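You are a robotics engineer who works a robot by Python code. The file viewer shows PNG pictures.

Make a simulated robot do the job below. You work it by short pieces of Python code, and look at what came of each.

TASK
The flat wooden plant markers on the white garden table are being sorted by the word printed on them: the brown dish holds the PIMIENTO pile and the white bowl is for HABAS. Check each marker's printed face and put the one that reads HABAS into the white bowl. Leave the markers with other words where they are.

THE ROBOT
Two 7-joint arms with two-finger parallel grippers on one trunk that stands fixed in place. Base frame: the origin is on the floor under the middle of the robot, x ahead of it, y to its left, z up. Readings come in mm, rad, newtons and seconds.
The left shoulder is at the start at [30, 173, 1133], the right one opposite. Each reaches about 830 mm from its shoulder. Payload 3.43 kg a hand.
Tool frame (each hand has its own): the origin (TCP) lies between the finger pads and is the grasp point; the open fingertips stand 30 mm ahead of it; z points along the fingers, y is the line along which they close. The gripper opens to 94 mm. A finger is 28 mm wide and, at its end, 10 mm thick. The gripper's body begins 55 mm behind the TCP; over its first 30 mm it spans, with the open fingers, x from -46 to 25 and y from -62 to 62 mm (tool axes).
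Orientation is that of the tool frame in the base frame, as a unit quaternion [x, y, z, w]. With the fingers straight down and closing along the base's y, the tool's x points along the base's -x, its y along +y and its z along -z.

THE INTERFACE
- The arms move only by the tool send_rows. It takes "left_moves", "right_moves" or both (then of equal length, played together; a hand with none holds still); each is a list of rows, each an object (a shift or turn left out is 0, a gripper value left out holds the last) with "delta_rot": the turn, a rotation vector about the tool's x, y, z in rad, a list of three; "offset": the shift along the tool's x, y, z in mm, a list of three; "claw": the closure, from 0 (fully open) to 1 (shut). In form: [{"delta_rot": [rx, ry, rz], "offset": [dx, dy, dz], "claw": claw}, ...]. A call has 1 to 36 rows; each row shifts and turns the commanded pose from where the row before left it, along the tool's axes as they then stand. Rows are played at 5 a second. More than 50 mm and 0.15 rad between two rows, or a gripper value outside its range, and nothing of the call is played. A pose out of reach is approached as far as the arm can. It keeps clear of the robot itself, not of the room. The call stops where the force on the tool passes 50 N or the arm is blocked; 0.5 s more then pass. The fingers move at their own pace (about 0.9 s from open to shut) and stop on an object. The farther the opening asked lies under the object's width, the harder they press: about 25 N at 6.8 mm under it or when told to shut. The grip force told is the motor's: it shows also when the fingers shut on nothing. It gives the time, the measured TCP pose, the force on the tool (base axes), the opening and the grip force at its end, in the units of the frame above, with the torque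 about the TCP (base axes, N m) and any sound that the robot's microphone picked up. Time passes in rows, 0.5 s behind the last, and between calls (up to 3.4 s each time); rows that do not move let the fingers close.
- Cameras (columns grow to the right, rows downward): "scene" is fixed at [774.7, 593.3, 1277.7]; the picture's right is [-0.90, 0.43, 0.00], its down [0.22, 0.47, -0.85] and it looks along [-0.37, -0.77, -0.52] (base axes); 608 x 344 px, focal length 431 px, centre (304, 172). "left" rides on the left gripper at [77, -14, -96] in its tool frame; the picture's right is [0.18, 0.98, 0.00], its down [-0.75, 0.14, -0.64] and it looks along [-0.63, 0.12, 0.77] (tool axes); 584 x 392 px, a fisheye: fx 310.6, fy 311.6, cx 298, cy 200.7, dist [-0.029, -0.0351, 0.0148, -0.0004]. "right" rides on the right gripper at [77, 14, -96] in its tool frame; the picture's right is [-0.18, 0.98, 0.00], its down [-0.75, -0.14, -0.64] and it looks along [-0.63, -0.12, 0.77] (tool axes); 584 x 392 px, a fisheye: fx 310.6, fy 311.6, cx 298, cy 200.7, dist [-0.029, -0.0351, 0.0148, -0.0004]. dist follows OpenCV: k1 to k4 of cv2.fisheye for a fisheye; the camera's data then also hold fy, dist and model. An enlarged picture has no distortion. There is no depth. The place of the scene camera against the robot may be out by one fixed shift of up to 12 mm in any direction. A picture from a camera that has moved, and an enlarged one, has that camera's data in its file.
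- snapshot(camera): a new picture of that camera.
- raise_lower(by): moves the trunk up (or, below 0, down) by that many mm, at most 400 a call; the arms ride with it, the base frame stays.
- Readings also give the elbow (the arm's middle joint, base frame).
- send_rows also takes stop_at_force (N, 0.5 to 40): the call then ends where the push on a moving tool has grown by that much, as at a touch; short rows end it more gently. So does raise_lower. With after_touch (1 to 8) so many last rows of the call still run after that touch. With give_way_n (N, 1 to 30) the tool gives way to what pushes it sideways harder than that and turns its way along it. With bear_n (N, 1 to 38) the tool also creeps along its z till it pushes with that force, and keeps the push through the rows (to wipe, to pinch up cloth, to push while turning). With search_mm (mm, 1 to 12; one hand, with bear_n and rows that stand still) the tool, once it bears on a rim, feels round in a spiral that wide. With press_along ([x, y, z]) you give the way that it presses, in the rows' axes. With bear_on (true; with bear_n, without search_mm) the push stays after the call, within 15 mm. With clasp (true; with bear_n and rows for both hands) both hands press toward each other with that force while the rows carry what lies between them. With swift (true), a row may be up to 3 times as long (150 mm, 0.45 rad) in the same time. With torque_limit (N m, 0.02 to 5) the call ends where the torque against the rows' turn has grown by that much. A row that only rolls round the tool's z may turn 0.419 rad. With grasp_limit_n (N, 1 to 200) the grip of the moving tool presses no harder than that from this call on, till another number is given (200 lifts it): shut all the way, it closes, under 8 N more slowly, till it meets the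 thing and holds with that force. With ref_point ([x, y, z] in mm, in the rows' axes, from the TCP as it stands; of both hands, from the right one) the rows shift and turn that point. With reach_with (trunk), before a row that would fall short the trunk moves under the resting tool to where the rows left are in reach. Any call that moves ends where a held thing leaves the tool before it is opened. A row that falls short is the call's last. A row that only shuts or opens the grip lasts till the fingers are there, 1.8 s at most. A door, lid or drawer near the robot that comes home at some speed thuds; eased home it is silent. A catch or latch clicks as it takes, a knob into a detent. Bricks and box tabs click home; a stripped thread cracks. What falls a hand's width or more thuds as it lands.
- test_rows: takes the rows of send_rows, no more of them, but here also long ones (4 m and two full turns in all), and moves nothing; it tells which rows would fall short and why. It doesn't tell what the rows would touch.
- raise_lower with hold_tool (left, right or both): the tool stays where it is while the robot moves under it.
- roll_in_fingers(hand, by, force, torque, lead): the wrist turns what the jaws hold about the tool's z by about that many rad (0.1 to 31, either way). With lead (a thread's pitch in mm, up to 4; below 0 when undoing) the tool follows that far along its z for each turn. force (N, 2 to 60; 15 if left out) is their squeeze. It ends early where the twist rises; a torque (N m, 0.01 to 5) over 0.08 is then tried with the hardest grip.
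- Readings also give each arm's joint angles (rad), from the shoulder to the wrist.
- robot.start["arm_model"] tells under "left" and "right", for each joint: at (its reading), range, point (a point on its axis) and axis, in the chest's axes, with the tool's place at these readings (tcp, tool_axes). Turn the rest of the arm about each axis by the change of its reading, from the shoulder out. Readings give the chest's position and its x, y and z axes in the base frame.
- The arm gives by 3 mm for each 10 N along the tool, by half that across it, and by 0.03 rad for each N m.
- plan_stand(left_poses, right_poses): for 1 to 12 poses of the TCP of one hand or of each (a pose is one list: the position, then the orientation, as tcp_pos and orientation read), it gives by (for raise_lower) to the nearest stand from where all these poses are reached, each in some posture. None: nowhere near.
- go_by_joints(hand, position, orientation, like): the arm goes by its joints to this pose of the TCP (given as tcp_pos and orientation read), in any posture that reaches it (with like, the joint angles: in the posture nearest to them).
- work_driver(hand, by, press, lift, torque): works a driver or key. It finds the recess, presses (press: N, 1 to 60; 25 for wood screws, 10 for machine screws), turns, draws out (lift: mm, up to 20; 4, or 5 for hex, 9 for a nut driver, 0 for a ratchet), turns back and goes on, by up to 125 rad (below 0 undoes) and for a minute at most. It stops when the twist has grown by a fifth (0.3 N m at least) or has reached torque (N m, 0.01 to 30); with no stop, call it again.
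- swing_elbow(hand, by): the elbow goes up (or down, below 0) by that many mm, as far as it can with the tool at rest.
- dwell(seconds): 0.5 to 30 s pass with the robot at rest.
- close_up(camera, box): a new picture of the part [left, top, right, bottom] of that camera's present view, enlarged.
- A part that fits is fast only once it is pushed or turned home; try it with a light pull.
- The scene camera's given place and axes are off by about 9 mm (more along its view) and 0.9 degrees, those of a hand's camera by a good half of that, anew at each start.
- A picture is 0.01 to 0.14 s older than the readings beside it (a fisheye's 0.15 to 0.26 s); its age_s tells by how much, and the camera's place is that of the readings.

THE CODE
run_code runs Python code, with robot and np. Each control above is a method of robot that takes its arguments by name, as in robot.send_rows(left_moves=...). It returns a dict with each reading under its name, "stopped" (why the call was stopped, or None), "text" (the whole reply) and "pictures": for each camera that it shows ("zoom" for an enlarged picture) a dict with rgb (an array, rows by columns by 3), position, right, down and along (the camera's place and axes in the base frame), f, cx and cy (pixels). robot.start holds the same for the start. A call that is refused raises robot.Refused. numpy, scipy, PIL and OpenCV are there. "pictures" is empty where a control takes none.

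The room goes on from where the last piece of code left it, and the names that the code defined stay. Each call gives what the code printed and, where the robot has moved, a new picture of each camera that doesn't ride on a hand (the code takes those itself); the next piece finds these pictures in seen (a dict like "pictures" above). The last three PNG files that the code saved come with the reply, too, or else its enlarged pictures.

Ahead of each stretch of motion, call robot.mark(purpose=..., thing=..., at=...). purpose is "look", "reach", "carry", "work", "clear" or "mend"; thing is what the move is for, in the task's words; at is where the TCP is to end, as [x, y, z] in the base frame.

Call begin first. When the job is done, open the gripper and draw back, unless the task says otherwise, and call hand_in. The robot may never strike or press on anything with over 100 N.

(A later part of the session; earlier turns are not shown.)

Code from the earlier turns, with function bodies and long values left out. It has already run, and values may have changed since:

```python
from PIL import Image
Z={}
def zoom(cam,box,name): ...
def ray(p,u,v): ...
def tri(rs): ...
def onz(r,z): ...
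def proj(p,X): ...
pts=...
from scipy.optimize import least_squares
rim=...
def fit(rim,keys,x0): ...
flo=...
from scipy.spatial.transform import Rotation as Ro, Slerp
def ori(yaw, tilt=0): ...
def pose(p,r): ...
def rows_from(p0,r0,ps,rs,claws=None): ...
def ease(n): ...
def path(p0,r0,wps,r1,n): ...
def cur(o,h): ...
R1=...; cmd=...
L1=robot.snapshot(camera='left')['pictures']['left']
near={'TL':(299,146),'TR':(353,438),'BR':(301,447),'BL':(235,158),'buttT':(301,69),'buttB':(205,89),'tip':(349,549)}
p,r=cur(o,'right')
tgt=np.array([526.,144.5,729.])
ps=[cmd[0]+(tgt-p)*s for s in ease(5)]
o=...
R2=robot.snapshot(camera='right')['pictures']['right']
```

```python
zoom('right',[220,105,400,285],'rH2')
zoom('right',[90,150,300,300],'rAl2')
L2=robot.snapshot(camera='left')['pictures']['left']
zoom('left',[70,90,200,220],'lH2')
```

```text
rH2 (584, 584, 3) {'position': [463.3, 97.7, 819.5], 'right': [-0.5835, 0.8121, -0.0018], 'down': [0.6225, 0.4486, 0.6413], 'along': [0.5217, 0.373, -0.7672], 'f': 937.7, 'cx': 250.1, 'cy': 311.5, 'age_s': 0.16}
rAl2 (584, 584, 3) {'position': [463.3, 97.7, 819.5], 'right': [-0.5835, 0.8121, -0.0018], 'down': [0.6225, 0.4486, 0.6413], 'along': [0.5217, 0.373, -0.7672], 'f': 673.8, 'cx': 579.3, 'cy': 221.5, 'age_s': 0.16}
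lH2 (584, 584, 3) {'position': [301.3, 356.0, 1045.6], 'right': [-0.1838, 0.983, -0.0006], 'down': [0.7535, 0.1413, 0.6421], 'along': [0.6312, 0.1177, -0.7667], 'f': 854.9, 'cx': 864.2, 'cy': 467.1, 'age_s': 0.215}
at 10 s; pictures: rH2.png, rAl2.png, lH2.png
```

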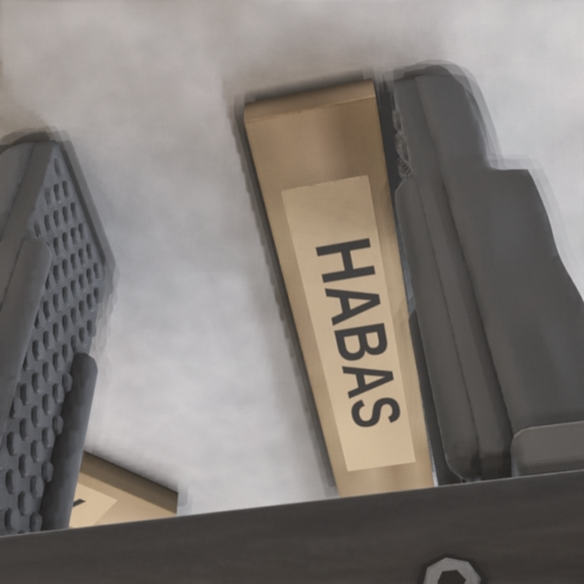

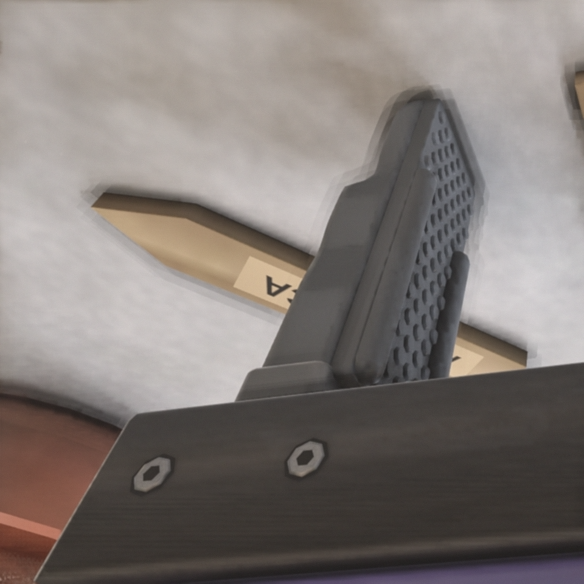

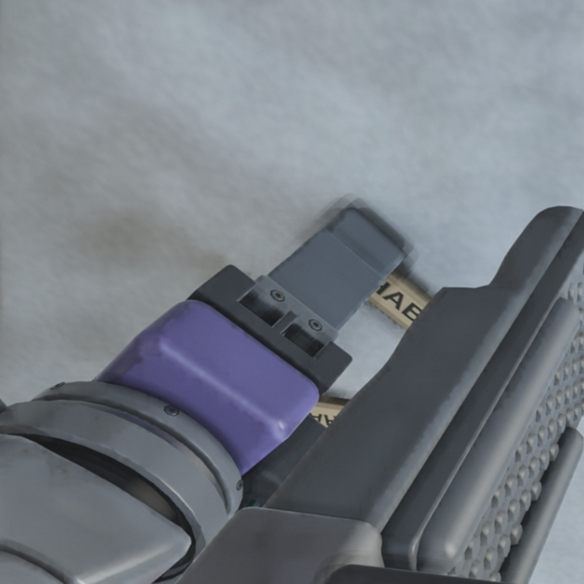

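```python
p,r=cur(o,'right')
def T(X): return r.inv().apply(X-p).round(1)
zt=697
print('finger corners',[T(onz(ray(Z['rH2'],*uv),691.6)) for uv in [(61,142),(107,264),(391,77)]])
n2={'TL':(367,175),'TR':(415,462),'BR':(347,471),'BL':(281,191),'buttT':(375,95),'buttB':(246,119)}
for k,uv in n2.items():
    X=onz(ray(Z['rH2'],*uv),zt); X0=onz(ray(Z['rH1'],*near[k]),zt)
    print(k,X.round(1),T(X),'before',X0.round(1),T(X0))
print('butt bottom', T(onz(ray(Z['rH2'],373,81),690)),T(onz(ray(Z['rH2'],245,104),690)))
print('ALB butt corner',T(onz(ray(Z['rH2'],177,513),zt)),T(onz(ray(Z['rH2'],178,493),690)), 'edge',T(onz(ray(Z['rH2'],82,472),zt)),'tip',T(onz(ray(Z['rAl2'],92,207),zt)))
print('ALB before', [T(onz(ray(R1,u/2-.25,v/2-.25),zt)) for u,v in [(558,401),(536,427),(296,280)]])
for nm,uv in {'buttT':(340,178),'buttB':(308,173),'BL':(308,195),'BR':(265,331),'TR':(299,340),'albT':(162,324),'fingerL':(218,205),'fingerR':(345,238)}.items():
    print(nm,T(onz(ray(Z['sH2'],*uv),zt if 'fing' not in nm else 692)))
```

```text
finger corners [array([ 11.5, -28.8,  30.1]), array([-12.5, -28.4,  30. ]), array([12.9, 22.3, 30. ])]
TL [514.3 155.9 697. ] [ 0.3 16.9 24.6] before [492.8 114.2 697. ] [45.3  3.7 24.6]
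TR [559. 206. 697.] [-66.8  19.1  24.5] before [539.  163.2 697. ] [-22.    4.   24.6]
BR [568.9 196.9 697. ] [-67.1   5.7  24.5] before [548.9 153.8 697. ] [-22.1  -9.6  24.6]
BL [524.2 147.  697. ] [-0.1  3.6 24.6] before [502.4 104.7 697. ] [45.6 -9.8 24.7]
buttT [503.5 148.2 697. ] [13.3 19.4 24.6] before [481.8 106.9 697. ] [58.2  6.7 24.6]
buttB [517.3 135.5 697. ] [13.   0.6 24.6] before [495.5  93.5 697. ] [ 58.4 -12.6  24.7]
butt bottom [12.  19.7 31.6] [11.8  0.2 31.6]
ALB butt corner [-73.8 -30.6  24.6] [-75.8 -31.3  31.6] edge [-57.7 -46.2  24.6] tip [   2.3 -116.4   24.8]
ALB before [array([-74.4, -30. ,  24.6]), array([-86.3, -42.1,  24.6]), array([   1.2, -114.7,   24.8])]
buttT [16.5 16.4 24.6]
buttB [14.9  2.6 24.6]
BL [ 3.2  5.9 24.6]
BR [-67.6   8.3  24.5]
TR [-67.4  22.1  24.5]
albT [-77.2 -31.2  24.6]
fingerL [ -9.7 -30.2  29.6]
fingerR [-9.8 25.7 29.5]
at 10 s; pictures: none, as the robot has not moved
```

```python
p,r=cur(o,'right')
tgt=p+r.apply([-40,14.7,0]); tgt[2]=721.2
r1=Ro.from_euler('z',1.8,degrees=True)*r
robot.mark(purpose='mend',thing='HABAS marker',at=tgt.round(0).tolist())
n=6;s=ease(n)
ps=[p+(tgt-p)*si+np.array([0,0,4*np.sin(np.pi*(i+1)/n)]) for i,si in enumerate(s)]
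rs=[Ro.from_euler('z',1.8*si,degrees=True)*r for si in s]
RM=rows_from(p,r,ps,rs)
t=robot.test_rows(right_moves=RM);print(t['text'],tgt)
if 'every row' in t['text']:
    o=robot.send_rows(right_moves=RM);print(o['text'])
    R3=robot.snapshot(camera='right')['pictures']['right']
    Image.fromarray(R3['rgb']).resize((1168,784),Image.LANCZOS).save('right3.png')
    zoom('scene',[270,259,380,344],'sH3')
```

```text
right hand would fall short: row 6 (row 6: the arm is stretched; short by 4.0 mm and 0.0 rad; the last pose is in reach with the trunk moved by -50.0 mm; with reach_with the robot looks for a place from which the rows are in reach) [543.63113169 183.60784258 721.2       ]
at 10 s; pictures: scene
```

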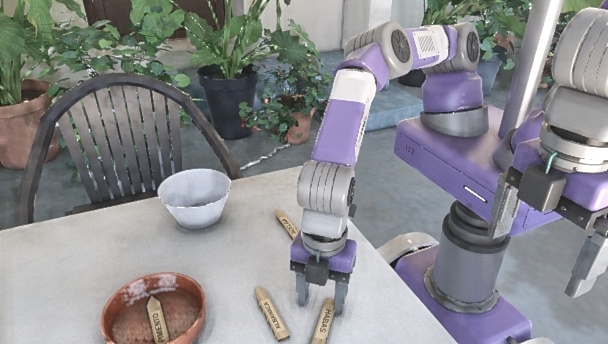

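```python
p,r=cur(o,'right')
tgt=p+r.apply([-35.5,14.6,0]); tgt[2]=722.0
r1=ori(48.3,5)
n=6;s=ease(n)
ps=[p+(tgt-p)*si+np.array([0,0,4*np.sin(np.pi*(i+1)/n)]) for i,si in enumerate(s)]
sl=Slerp([0,1],Ro.concatenate([r,r1]));rs=[sl(min(si,1)) for si in s]
RM=rows_from(p,r,ps,rs)
t=robot.test_rows(right_moves=RM);print(t['text'],tgt)
if 'every row' in t['text']:
    robot.mark(purpose='mend',thing='HABAS marker',at=tgt.round(0).tolist())
    o=robot.send_rows(right_moves=RM);print(o['text'])
    R3=robot.snapshot(camera='right')['pictures']['right']
    Image.fromarray(R3['rgb']).resize((1168,784),Image.LANCZOS).save('right3.png')
    zoom('scene',[270,259,380,344],'sH3')
```

```text
every row is in reach [540.6009698  180.27946385 722.        ]
time_s: 11.2
left_tcp_pos: [378.3, 369.5, 949.0]
left_orientation: [0.001, 1.0, 0.0, -0.001]
left_wrist_force: [1.1, -1.2, -0.7]
left_wrist_torque: [0.02, -0.01, -0.01]
left_gripper_width: 93.9
left_grasp_force: 0.1
left_joint angles: [0.26, 0.15, -0.096, 1.833, -0.361, 1.063, -0.192]
left_elbow: [108.4, 306.8, 1268.6]
right_tcp_pos: [539.9, 179.3, 721.6]
right_orientation: [-0.408, 0.912, 0.017, 0.036]
right_wrist_force: [-0.5, 0.2, -1.0]
right_wrist_torque: [0.01, 0.03, -0.02]
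right_gripper_width: 52.0
right_grasp_force: 0.0
right_joint angles: [-0.464, 1.532, 0.227, 0.693, -0.576, 1.089, -0.052]
right_elbow: [318.3, -23.2, 1012.2]
right joints allow a turn about the tool's z of: [3.316, -2.967]
trunk travel left (down, up): [-101.0, 309.0]
chest position: [-0.7, 0.3, 984.2]
chest axes: [[1.0, 0.0, 0.0], [0.0, 1.0, -0.0002], [0.0, 0.0002, 1.0]]
sH3 (344, 608, 3) {'position': [774.7, 593.3, 1277.7], 'right': [-0.9032, 0.4293, 0.0], 'down': [0.2249, 0.4732, -0.8518], 'along': [-0.3657, -0.7693, -0.5239], 'f': 1742.6, 'cx': 219.0, 'cy': -352.1, 'age_s': 0.034}
at 11 s; pictures: scene, right3.png, sH3.png
```

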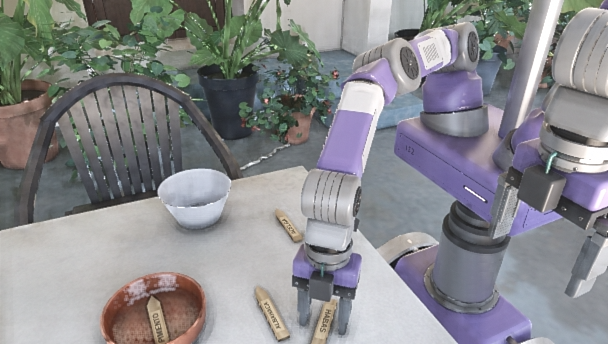

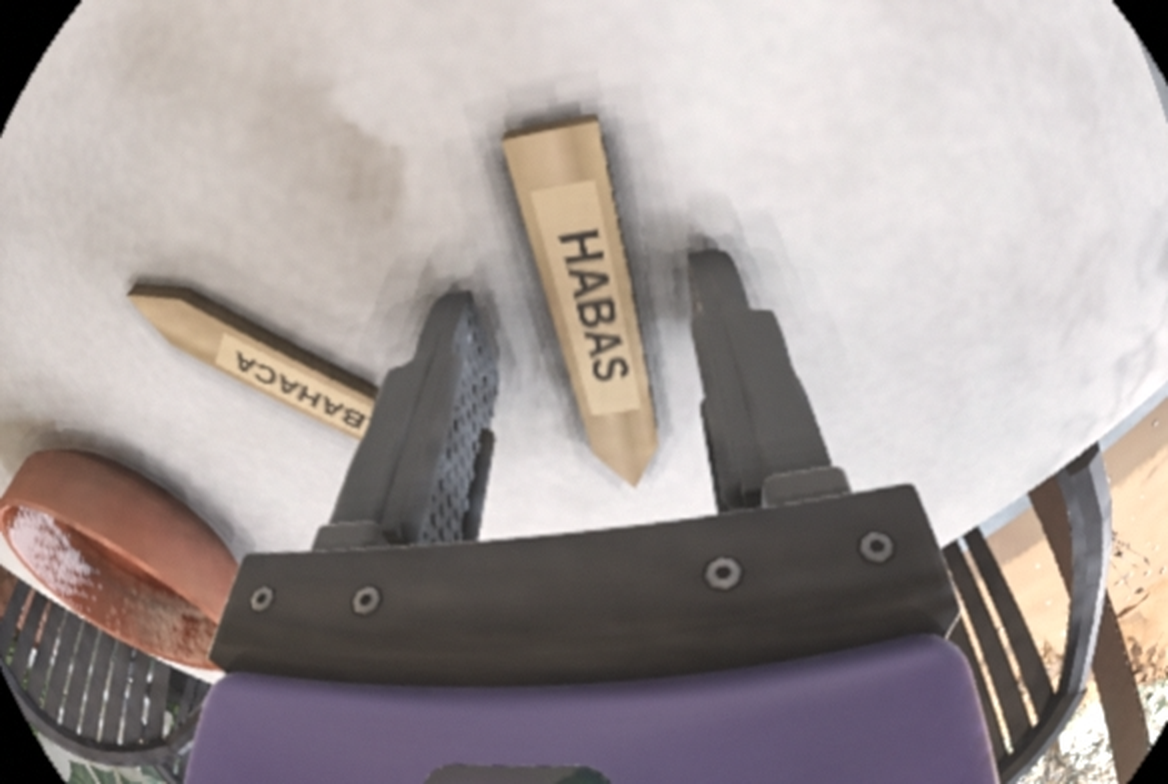

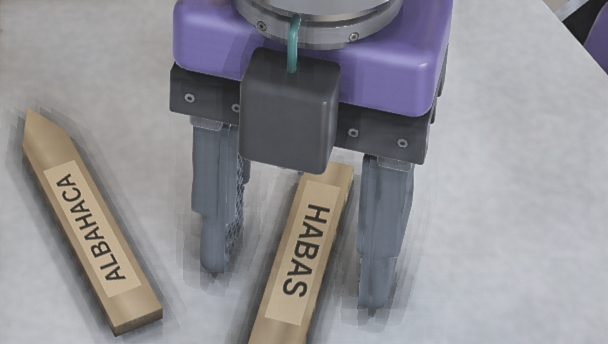

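```python
robot.mark(purpose='reach',thing='HABAS marker',at=[540,179,722])
o=robot.send_rows(right_moves=[{'claw':1.0}],grasp_limit_n=20)
print(o['text'])
R4=robot.snapshot(camera='right')['pictures']['right']
Image.fromarray(R4['rgb']).resize((1168,784),Image.LANCZOS).save('right4.png')
# bundle: camera mount errors + bowl, table at 690
def adj(pic,e):
    B=np.array([pic['right'],pic['down'],pic['along']]).T
    B2=B@Ro.from_rotvec(e[3:]).as_matrix()
    q=dict(pic);q['position']=np.array(pic['position'])+B@e[:3];q['right'],q['down'],q['along']=B2.T
    return q
p2,r2=np.array([526.7,144.5,721.6]),Ro.from_quat([-0.394,0.919,-0.001,0.0])
keys=['TL','TR','BR','BL','buttT','buttB']
acel={'a':((259,296),(170,339)),'b':((269,337),(169,384)),'c':((448,333),(386,296)),'d':((455,371),(379,342))}
def res(x):
    E={'s':x[0:6],'l':x[6:12],'r':x[12:18]};zt=x[18];bw=x[19:25];P=x[25:37].reshape(6,2);A=x[37:45].reshape(4,2)
    C={k:adj(Z[k],E[k[0]]) for k in Z}
    o_=list(E['s']/[5,5,8,.009,.009,.009])+list(E['l']/[3,3,4,.006,.006,.006])+list(E['r']/[3,3,4,.006,.006,.006])+[(zt-696.5)/1.0,(bw[4]-694)/2]
    def d(k,uv,X,s=0.5):
        a,b=ray(C[k],*uv);v=np.array(X)-a;return list((v-b*(v@b))/s)
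    for k,q in zip(keys,P):
        X=[q[0],q[1],zt]
        for c,uv in zip(('sH','lH','rH'),pts[k]): o_+=d(c,uv,X,0.8)
        o_+=d('rH1',near[k],X,0.8)
    for (l,r_),q in zip(acel.values(),A):
        o_+=d('lA',l,[q[0],q[1],zt],0.8)+d('rA',r_,[q[0],q[1],zt],0.8)
    for uv,tl in [((61,142),(12,-25.5,30)),((107,264),(-12,-25.5,30)),((391,77),(12,25.5,30))]:
        o_+=d('rH2',uv,p2+r2.apply(tl),0.8)
    for k in rim:
        for uv in rim[k]:
            X=onz(ray(C[k],*uv),bw[2]);o_.append((np.hypot(X[0]-bw[0],X[1]-bw[1])-bw[3])/1.5)
    for k in flo:
        for uv in flo[k]:
            X=onz(ray(C[k],*uv),bw[4]);o_.append((np.hypot(X[0]-bw[0],X[1]-bw[1])-bw[5])/1.5)
    return np.array(o_)
x0=np.r_[np.zeros(18),697,650,-191,766,73,694,42,np.array([onz(ray(Z['rH1'],*near[k]),697)[:2] for k in keys]).ravel(),[489,-101,503,-101,489,-29,503,-29]]
sol=least_squares(res,x0,x_scale='jac');x=sol.x
print(x[:18].reshape(3,6).round(4),x[18],x[19:25].round(1),np.sqrt(np.mean(sol.fun**2)))
ER=x[12:18];ES=x[:6]
```

```text
time_s: 12.5
left_tcp_pos: [378.3, 369.3, 949.1]
left_orientation: [0.001, 1.0, 0.0, -0.001]
left_wrist_force: [0.4, -1.1, -0.4]
left_mean force: [-0.17, 0.08, -0.09]
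left_wrist_torque: [-0.02, 0.0, -0.02]
left_gripper_width: 93.9
left_grasp_force: 0.1
left_joint angles: [0.26, 0.152, -0.096, 1.833, -0.361, 1.063, -0.192]
left_elbow: [108.4, 306.8, 1268.6]
right_tcp_pos: [539.7, 179.4, 722.0]
right_orientation: [-0.409, 0.911, 0.019, 0.042]
right_wrist_force: [-0.7, 0.0, 1.0]
right_mean force: [-0.06, 0.11, -0.19]
right_wrist_torque: [-0.02, -0.02, -0.01]
right_gripper_width: 19.1
right_grasp_force: 15.4
right_joint angles: [-0.463, 1.52, 0.222, 0.721, -0.581, 1.065, -0.042]
right_elbow: [312.6, -24.5, 1016.6]
right joints allow a turn about the tool's z of: [3.316, -2.967]
trunk travel left (down, up): [-101.0, 309.0]
chest position: [-0.7, 0.2, 984.2]
chest axes: [[1.0, 0.0, 0.0], [0.0, 1.0, 0.0], [0.0, 0.0, 1.0]]
[[-3.27590e+00  6.30300e+00  1.22716e+01 -1.50000e-03  8.50000e-03
   3.30000e-03]
 [-2.58760e+00  1.64720e+00 -2.88650e+00  2.70000e-03 -4.80000e-03
  -3.20000e-03]
 [ 3.55290e+00 -4.64900e-01 -4.89400e+00 -4.70000e-03 -5.00000e-04
  -3.30000e-03]] 696.0503328597996 [ 650.7 -188.2  766.    74.1  692.6   43.1] 0.4611183830368542
at 13 s; pictures: scene, right4.png
```

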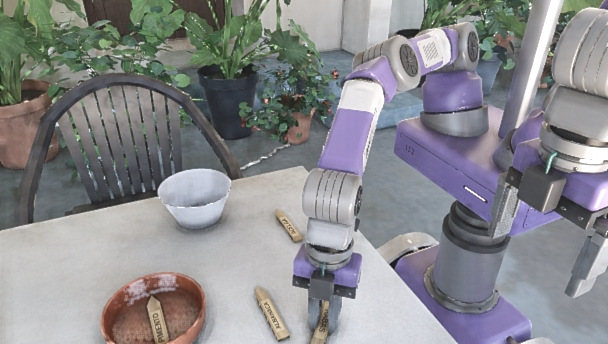

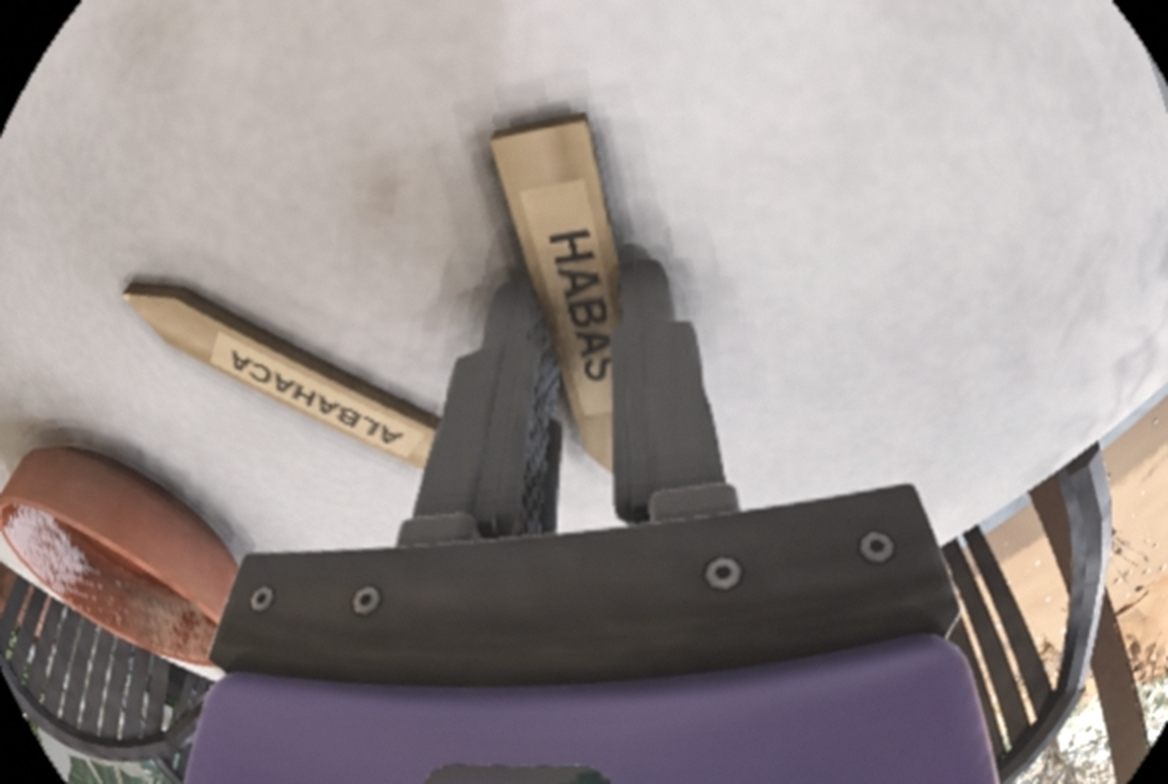

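```python
p,r=cur(o,'right')
c4=adj(R4,ER);c3=adj(R3,ER)
b1=onz(ray(c4,493/2-.25,141/2-.25),696.3);b2=onz(ray(c4,587/2-.25,121/2-.25),696.3);tp=onz(ray(c3,637/2-.25,487/2-.25),696.3)
print('butt',T(b1),T(b2),'tip',T(tp),'len',np.linalg.norm(tp-(b1+b2)/2))
MK=np.array([T(b1),T(b2),T(tp),T(b1-[0,0,6.3]),T(b2-[0,0,6.3]),T(tp-[0,0,6.3])]);MK[[2,5],1]=0
rP=ori(0,31)
n=20
ps,_=path(p,r,[p+[-2,-6,35],[556,95,822],[606,-70,852],[637,-188,828]],rP,n)
s=ease(n);w=np.clip((s-0.07)/0.88,0,1);w=w*w*(3-2*w)*0.5+w*0.5
sl=Slerp([0,1],Ro.concatenate([r,rP]));rs=[sl(wi) for wi in w]
for q,s_ in zip(ps,rs): print(q.round(0),(q+s_.apply(MK))[:,2].min().round(0),end=' | ')
RM=rows_from(p,r,ps,rs)
print(max(np.linalg.norm(a['offset']) for a in RM),max(np.linalg.norm(a['delta_rot']) for a in RM))
t=robot.test_rows(right_moves=RM);print(t['text'])
if 'every row' in t['text']:
    robot.mark(purpose='carry',thing='HABAS marker',at=[637,-188,828])
    o=robot.send_rows(right_moves=RM);print(o['text'])
    R5=robot.snapshot(camera='right')['pictures']['right']
    Image.fromarray(R5['rgb']).resize((1168,784),Image.LANCZOS).save('right5.png')
    zoom('scene',[120,110,280,240],'sB5')
```

```text
butt [ 49.3 -10.6  21.2] [49.5  8.7 21.2] tip [-67.1   4.2  32. ] len 117.05655411842562
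[539. 179. 725.] 693.0 | [539. 178. 733.] 701.0 | [538. 176. 746.] 714.0 | [538. 171. 763.] 730.0 | [540. 159. 780.] 747.0 | [544. 140. 798.] 763.0 | [551. 114. 813.] 777.0 | [559.  83. 827.] 789.0 | [569.  51. 838.] 798.0 | [579.  19. 846.] 805.0 | [589. -13. 851.] 808.0 | [599. -45. 853.] 808.0 | [607. -74. 852.] 805.0 | [ 615. -102.  848.] 800.0 | [ 621. -127.  843.] 795.0 | [ 627. -148.  838.] 789.0 | [ 631. -165.  834.] 785.0 | [ 634. -178.  831.] 781.0 | [ 636. -185.  829.] 779.0 | [ 637. -188.  828.] 779.0 | 35.09200037938414 0.10505747543793023
every row is in reach
time_s: 16.8
left_tcp_pos: [378.3, 369.3, 949.0]
left_orientation: [0.001, 1.0, 0.0, -0.001]
left_wrist_force: [-0.2, -0.5, 0.4]
left_wrist_torque: [-0.01, 0.0, 0.01]
left_gripper_width: 93.9
left_grasp_force: 0.1
left_joint angles: [0.26, 0.152, -0.096, 1.833, -0.361, 1.059, -0.192]
left_elbow: [110.0, 304.7, 1266.5]
right_tcp_pos: [637.8, -187.1, 828.5]
right_orientation: [-0.002, 0.964, -0.001, 0.267]
right_wrist_force: [-0.9, -0.7, -0.5]
right_wrist_torque: [-0.01, -0.01, 0.02]
right_gripper_width: 18.8
right_grasp_force: 19.9
right_joint angles: [-0.068, 0.812, -0.122, 1.497, -0.679, 0.349, 0.494]
right_elbow: [288.8, -228.9, 1175.1]
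right joints allow a turn about the tool's z of: [3.84, -3.84]
trunk travel left (down, up): [-101.0, 309.0]
chest position: [-0.7, 0.2, 984.9]
chest axes: [[1.0, 0.0, 0.0], [0.0, 1.0, 0.0], [0.0, 0.0, 1.0]]
sB5 (344, 608, 3) {'position': [774.7, 593.3, 1277.7], 'right': [-0.9032, 0.4293, 0.0], 'down': [0.2249, 0.4732, -0.8518], 'along': [-0.3657, -0.7693, -0.5239], 'f': 1139.4, 'cx': 579.2, 'cy': 164.1, 'age_s': 0.024}
at 17 s; pictures: scene, right5.png, sB5.png
```

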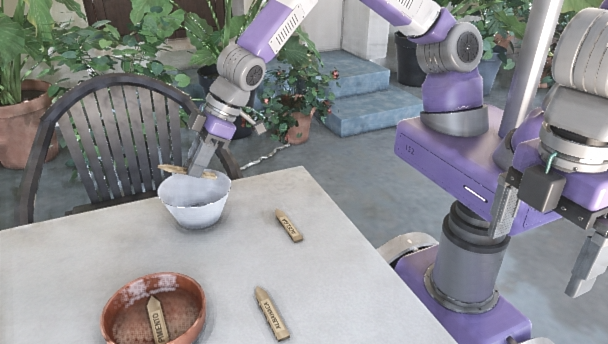

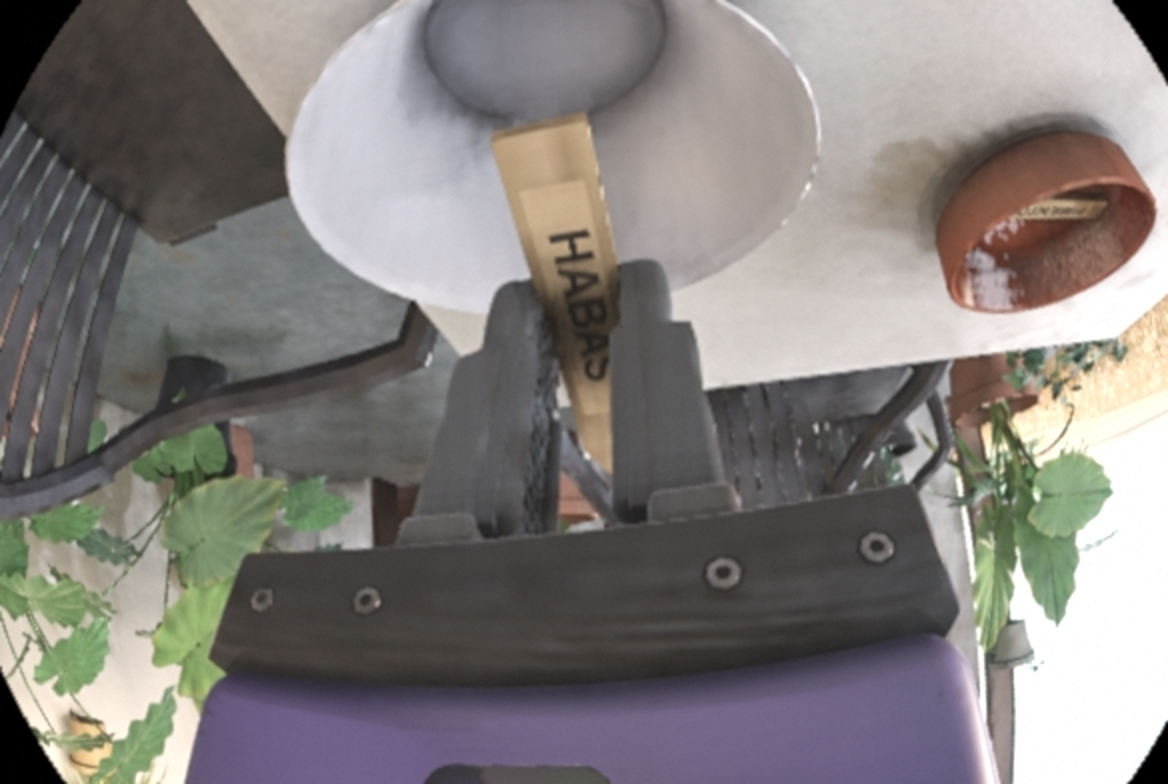

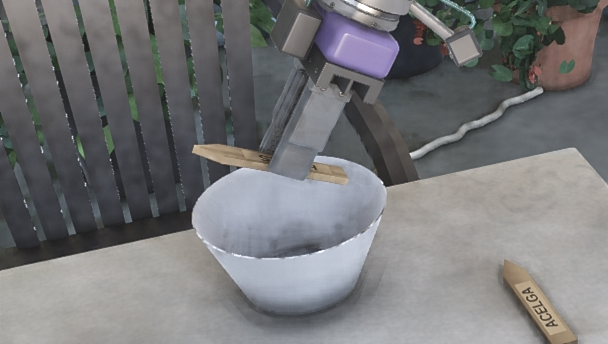

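```python
c5=adj(R5,ER)
rim5=[(287,160),(305,100),(350,40),(400,2),(730,3),(785,50),(818,120),(808,180),(770,235),(700,280),(470,313),(400,297),(340,260),(300,210)]
fl5=[(427,35),(440,80),(480,112),(600,108),(645,72),(665,25)]
def circ(uvs,z):
    P=np.array([onz(ray(c5,u/2-.25,v/2-.25),z)[:2] for u,v in uvs])
    s=least_squares(lambda q:np.linalg.norm(P-q[:2],axis=1)-q[2],[650,-188,60]);return s.x.round(1),s.fun.std().round(2)
for z in (763,766,769): print(z,circ(rim5,z))
for z in (692,694): print(z,circ(fl5,z))
p,r=cur(o,'right')
cs=adj(Z['sB5'],ES)
print([proj(cs,p+r.apply(m)).round(0) for m in MK])
print((r.apply(MK)).round(1))
```

```text
763 (array([ 655.4, -192.9,   76. ]), np.float64(0.74))
766 (array([ 651.7, -192.3,   74. ]), np.float64(0.72))
769 (array([ 648. , -191.7,   71.9]), np.float64(0.7))
692 (array([ 653.7, -193. ,   42. ]), np.float64(0.73))
694 (array([ 652.2, -192.7,   41.5]), np.float64(0.72))
[array([340., 165.]), array([347., 176.]), array([197., 146.]), array([337., 171.]), array([344., 183.]), array([194., 153.])]
[[-31.3 -10.8 -43.5]
 [-31.6   8.5 -43.7]
 [ 74.    0.3   7.1]
 [-28.6 -10.8 -49.2]
 [-28.8   8.5 -49.4]
 [ 76.7   0.3   1.4]]
at 17 s; pictures: none, as the robot has not moved
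```

```python
p,r=cur(o,'right')
tgt=np.array([639.3,-191.5,747.0])
robot.mark(purpose='carry',thing='HABAS marker',at=tgt.tolist())
n=9;s=ease(n);s=1-(1-s)**1.3
s=np.nan_to_num(s,nan=1.0)
ps=[p+(tgt-p)*np.array([min(1,1.3*si),min(1,1.3*si),si]) for si in s]
o=robot.send_rows(right_moves=rows_from(p,r,ps,[r]*n));print(o['text'])
R6=robot.snapshot(camera='right')['pictures']['right']
Image.fromarray(R6['rgb']).resize((1168,784),Image.LANCZOS).save('right6.png')
zoom('scene',[120,110,280,240],'sB6')
```

```text
time_s: 18.9
left_tcp_pos: [378.0, 369.4, 949.1]
left_orientation: [0.001, 1.0, 0.0, -0.001]
left_wrist_force: [-0.2, -1.2, -0.7]
left_wrist_torque: [0.0, 0.02, -0.02]
left_gripper_width: 93.9
left_grasp_force: 0.0
left_joint angles: [0.26, 0.152, -0.096, 1.834, -0.361, 1.059, -0.192]
left_elbow: [110.0, 304.7, 1266.5]
right_tcp_pos: [640.8, -191.5, 750.4]
right_orientation: [-0.001, 0.962, -0.001, 0.272]
right_wrist_force: [0.0, 0.4, 3.7]
right_wrist_torque: [0.0, -0.29, 0.01]
right_gripper_width: 19.3
right_grasp_force: 19.8
right_joint angles: [-0.075, 0.981, -0.232, 1.473, -0.696, 0.164, 0.555]
right_elbow: [317.8, -212.6, 1128.7]
right joints allow a turn about the tool's z of: [4.014, -4.014]
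trunk travel left (down, up): [-101.0, 309.0]
chest position: [-0.9, 0.3, 984.9]
chest axes: [[1.0, 0.0, 0.0003], [0.0, 1.0, -0.0001], [-0.0003, 0.0001, 1.0]]
sB6 (344, 608, 3) {'position': [774.7, 593.3, 1277.7], 'right': [-0.9032, 0.4293, 0.0], 'down': [0.2249, 0.4732, -0.8518], 'along': [-0.3657, -0.7693, -0.5239], 'f': 1139.4, 'cx': 579.2, 'cy': 164.1, 'age_s': 0.026}
at 19 s; pictures: scene, right6.png, sB6.png
```

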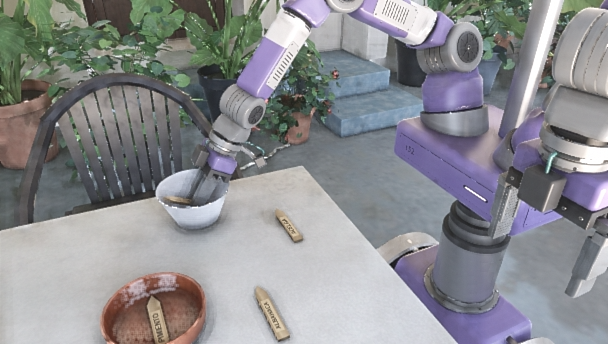

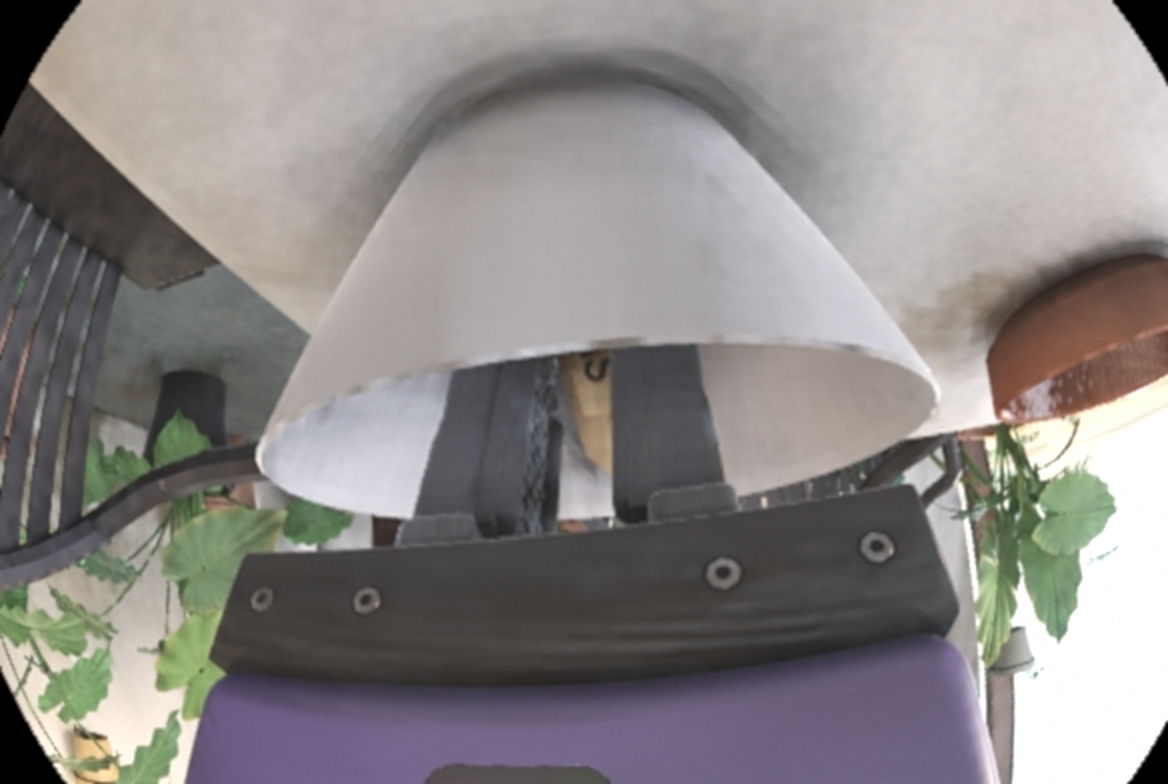

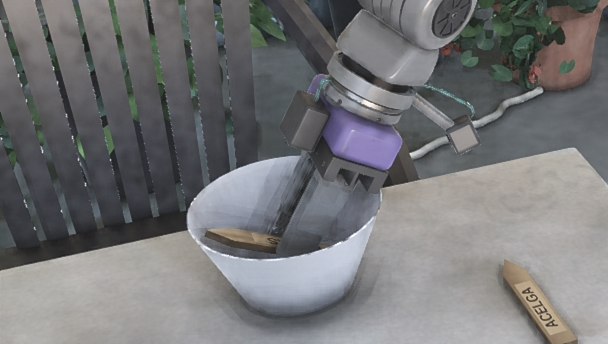

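```python
p,r=cur(o,'right')
robot.mark(purpose='carry',thing='HABAS marker',at=[636,-191.5,750])
d=r.inv().apply([-3.6,0,2.4])
o=robot.send_rows(right_moves=[{'offset':(d*0.5).tolist()},{'offset':(d*0.5).tolist()}])
print(o['right_tcp_pos'],o['right_wrist_force'],o['right_wrist_torque'])
zoom('scene',[120,110,280,240],'sB7')
if np.linalg.norm(o['right_wrist_force'])<3:
    robot.mark(purpose='clear',thing='HABAS marker',at=o['right_tcp_pos'])
    o=robot.send_rows(right_moves=[{'claw':0.62}]);print(o['text'])
    R7=robot.snapshot(camera='right')['pictures']['right']
    Image.fromarray(R7['rgb']).resize((1168,784),Image.LANCZOS).save('right7.png')
    zoom('scene',[120,110,280,240],'sB8')
```

```text
[636.4, -191.4, 750.7] [1.1, 0.0, 1.2] [-0.03, -0.09, -0.01]
sB7 (344, 608, 3) {'position': [774.7, 593.3, 1277.7], 'right': [-0.9032, 0.4293, 0.0], 'down': [0.2249, 0.4732, -0.8518], 'along': [-0.3657, -0.7693, -0.5239], 'f': 1139.4, 'cx': 579.2, 'cy': 164.1, 'age_s': 0.027}
time_s: 20.5
left_tcp_pos: [378.3, 369.3, 949.1]
left_orientation: [0.001, 1.0, 0.0, -0.001]
left_wrist_force: [-1.1, 0.7, 0.1]
left_mean force: [-0.09, 0.18, 0.09]
left_wrist_torque: [-0.04, 0.02, 0.01]
left_gripper_width: 93.9
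left_grasp_force: 0.0
left_joint angles: [0.26, 0.152, -0.096, 1.833, -0.361, 1.061, -0.192]
left_elbow: [110.0, 304.7, 1266.5]
right_tcp_pos: [635.5, -192.3, 749.7]
right_orientation: [-0.001, 0.963, -0.003, 0.268]
right_wrist_force: [0.4, -0.6, -0.1]
right_mean force: [0.05, -0.21, 0.67]
right_wrist_torque: [0.02, 0.0, 0.01]
right_gripper_width: 36.0
right_grasp_force: 0.1
right_joint angles: [-0.082, 0.974, -0.239, 1.491, -0.696, 0.164, 0.56]
right_elbow: [316.3, -210.5, 1130.2]
right joints allow a turn about the tool's z of: [4.014, -4.014]
trunk travel left (down, up): [-101.0, 309.0]
chest position: [-0.7, 0.2, 984.9]
chest axes: [[1.0, 0.0, 0.0], [0.0, 1.0, 0.0], [0.0, 0.0, 1.0]]
sB8 (344, 608, 3) {'position': [774.7, 593.3, 1277.7], 'right': [-0.9032, 0.4293, 0.0], 'down': [0.2249, 0.4732, -0.8518], 'along': [-0.3657, -0.7693, -0.5239], 'f': 1139.4, 'cx': 579.2, 'cy': 164.1, 'age_s': 0.028}
at 21 s; pictures: scene, sB7.png, right7.png, sB8.png
```

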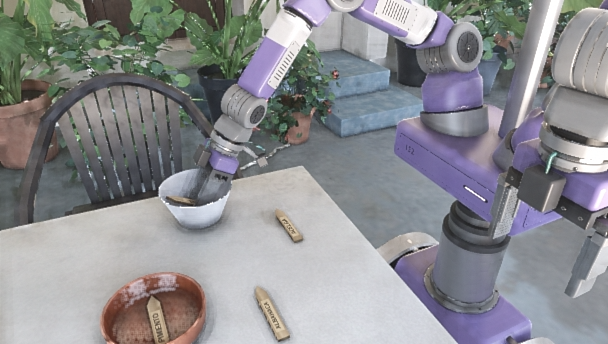

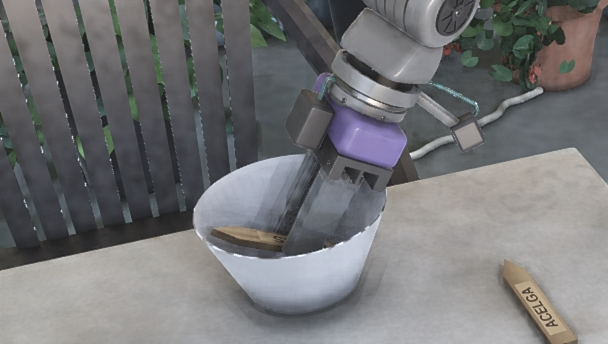

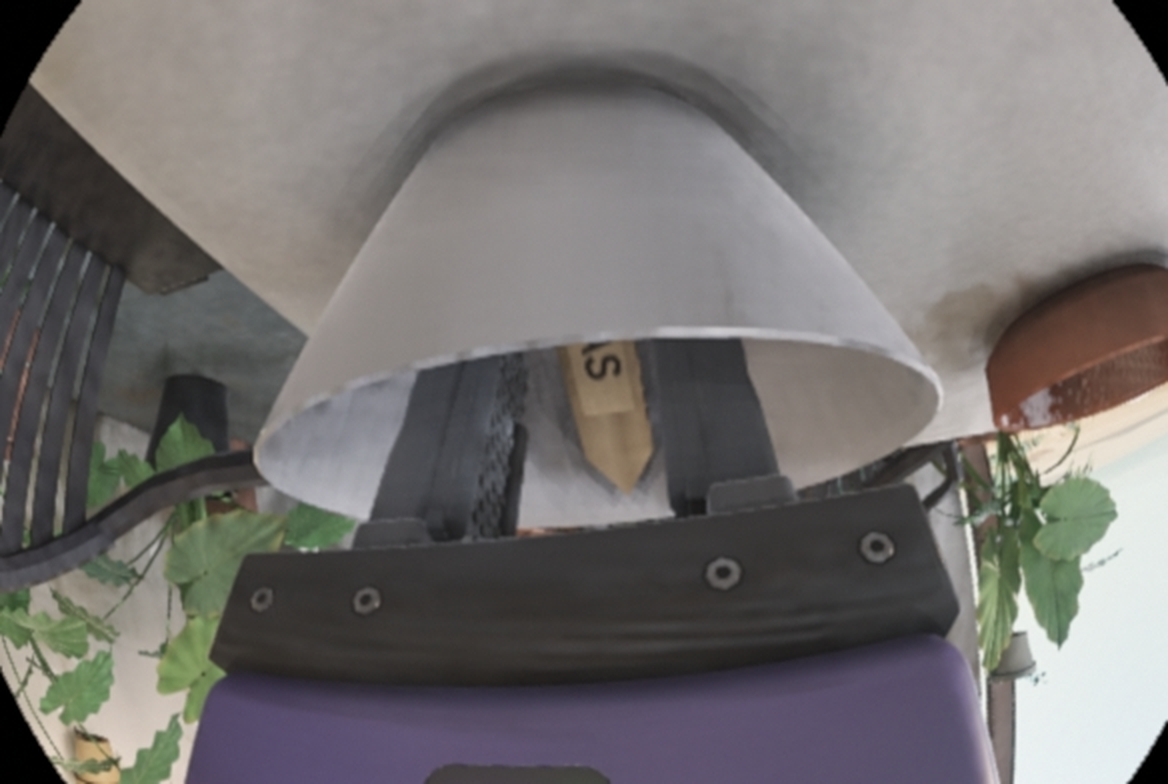

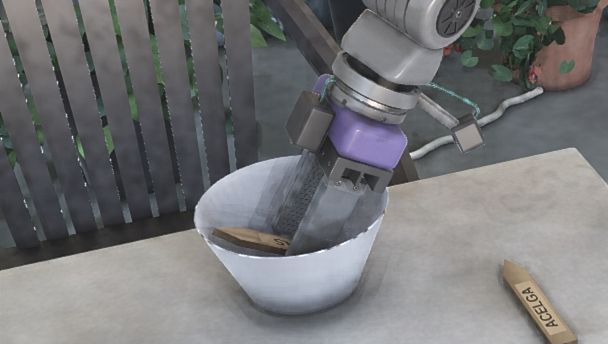

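```python
p,r=cur(o,'right')
end=[570,-195,915]
robot.mark(purpose='clear',thing='HABAS marker',at=end)
n=11
ps,_=path(p,r,[p+[-12,0,60],end],r,n)
s=ease(n);w=np.clip((s-0.25)/0.75,0,1)
sl=Slerp([0,1],Ro.concatenate([r,ori(0,10)]));rs=[sl(wi) for wi in w]
cl=[0.62*(1-np.clip((q[2]-810)/80,0,1)) for q in ps]
o=robot.send_rows(right_moves=rows_from(p,r,ps,rs,cl));print(o['text'])
R9=robot.snapshot(camera='right')['pictures']['right']
Image.fromarray(R9['rgb']).resize((1168,784),Image.LANCZOS).save('right9.png')
zoom('scene',[80,160,380,344],'sF')
zoom('right',[190,30,390,230],'rF')
```

```text
time_s: 23.3
left_tcp_pos: [378.4, 369.3, 949.0]
left_orientation: [0.001, 1.0, 0.0, -0.001]
left_wrist_force: [-0.2, 0.0, 0.4]
left_wrist_torque: [-0.01, -0.03, 0.02]
left_gripper_width: 93.9
left_grasp_force: 0.1
left_joint angles: [0.26, 0.152, -0.096, 1.834, -0.361, 1.059, -0.192]
left_elbow: [110.0, 304.7, 1266.5]
right_tcp_pos: [571.0, -195.3, 915.3]
right_orientation: [-0.001, 0.996, 0.002, 0.085]
right_wrist_force: [-0.8, -0.9, 0.4]
right_wrist_torque: [-0.02, 0.0, 0.02]
right_gripper_width: 92.9
right_grasp_force: 0.1
right_joint angles: [-0.017, 0.658, 0.051, 1.377, -0.459, 0.997, 0.253]
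right_elbow: [253.6, -248.1, 1207.3]
right joints allow a turn about the tool's z of: [3.665, -3.491]
trunk travel left (down, up): [-101.0, 309.0]
chest position: [-0.6, 0.2, 984.9]
chest axes: [[1.0, 0.0, -0.0001], [0.0, 1.0, 0.0], [0.0001, 0.0, 1.0]]
sF (344, 608, 3) {'position': [774.7, 593.3, 1277.7], 'right': [-0.9032, 0.4293, 0.0], 'down': [0.2249, 0.4732, -0.8518], 'along': [-0.3657, -0.7693, -0.5239], 'f': 805.0, 'cx': 442.3, 'cy': 22.4, 'age_s': 0.048}
rF (584, 584, 3) {'position': [479.6, -181.5, 998.1], 'right': [0.1786, 0.9833, 0.0349], 'down': [0.6349, -0.1422, 0.7594], 'along': [0.7517, -0.1135, -0.6497], 'f': 763.1, 'cx': 317.5, 'cy': 504.5, 'age_s': 0.158}
at 23 s; pictures: scene, right9.png, sF.png, rF.png
```

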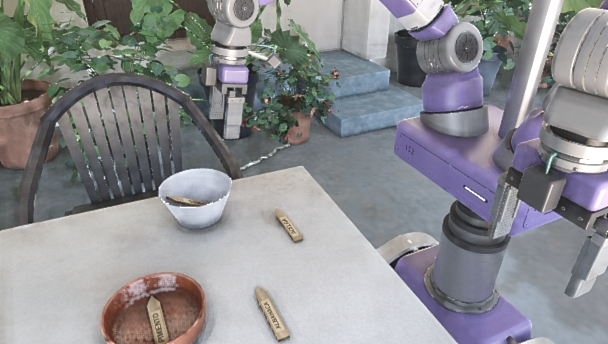

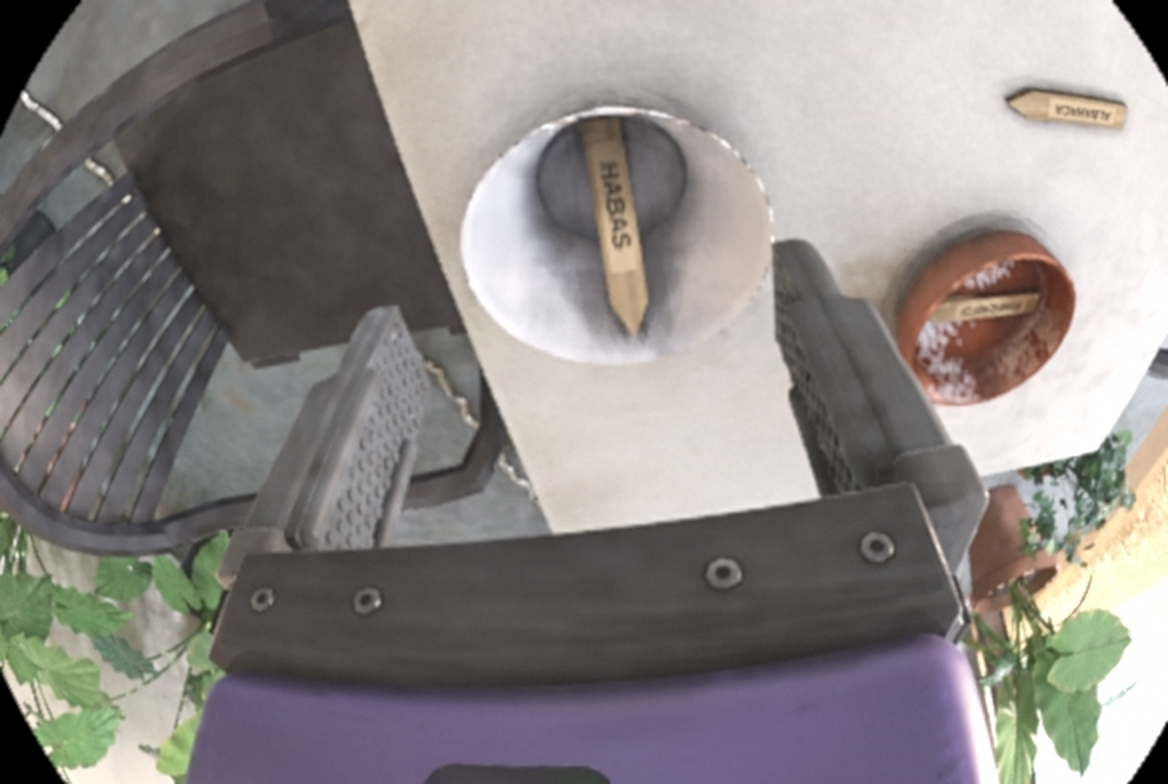

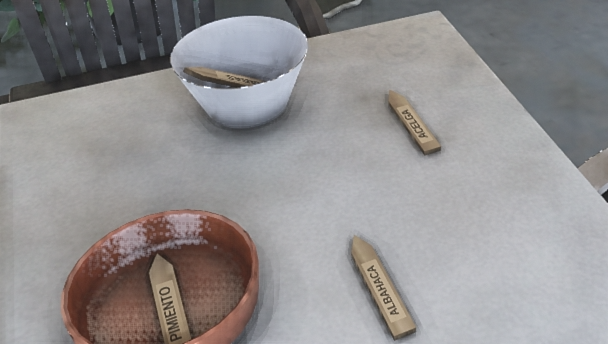

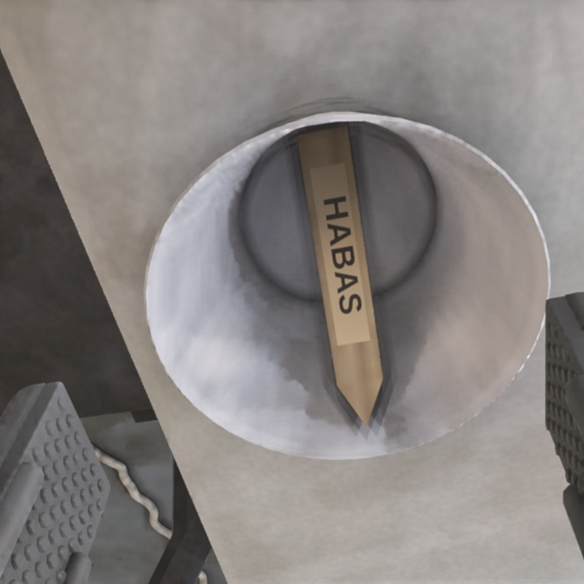

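Request:
hand_in()

```text
Handed in.
```

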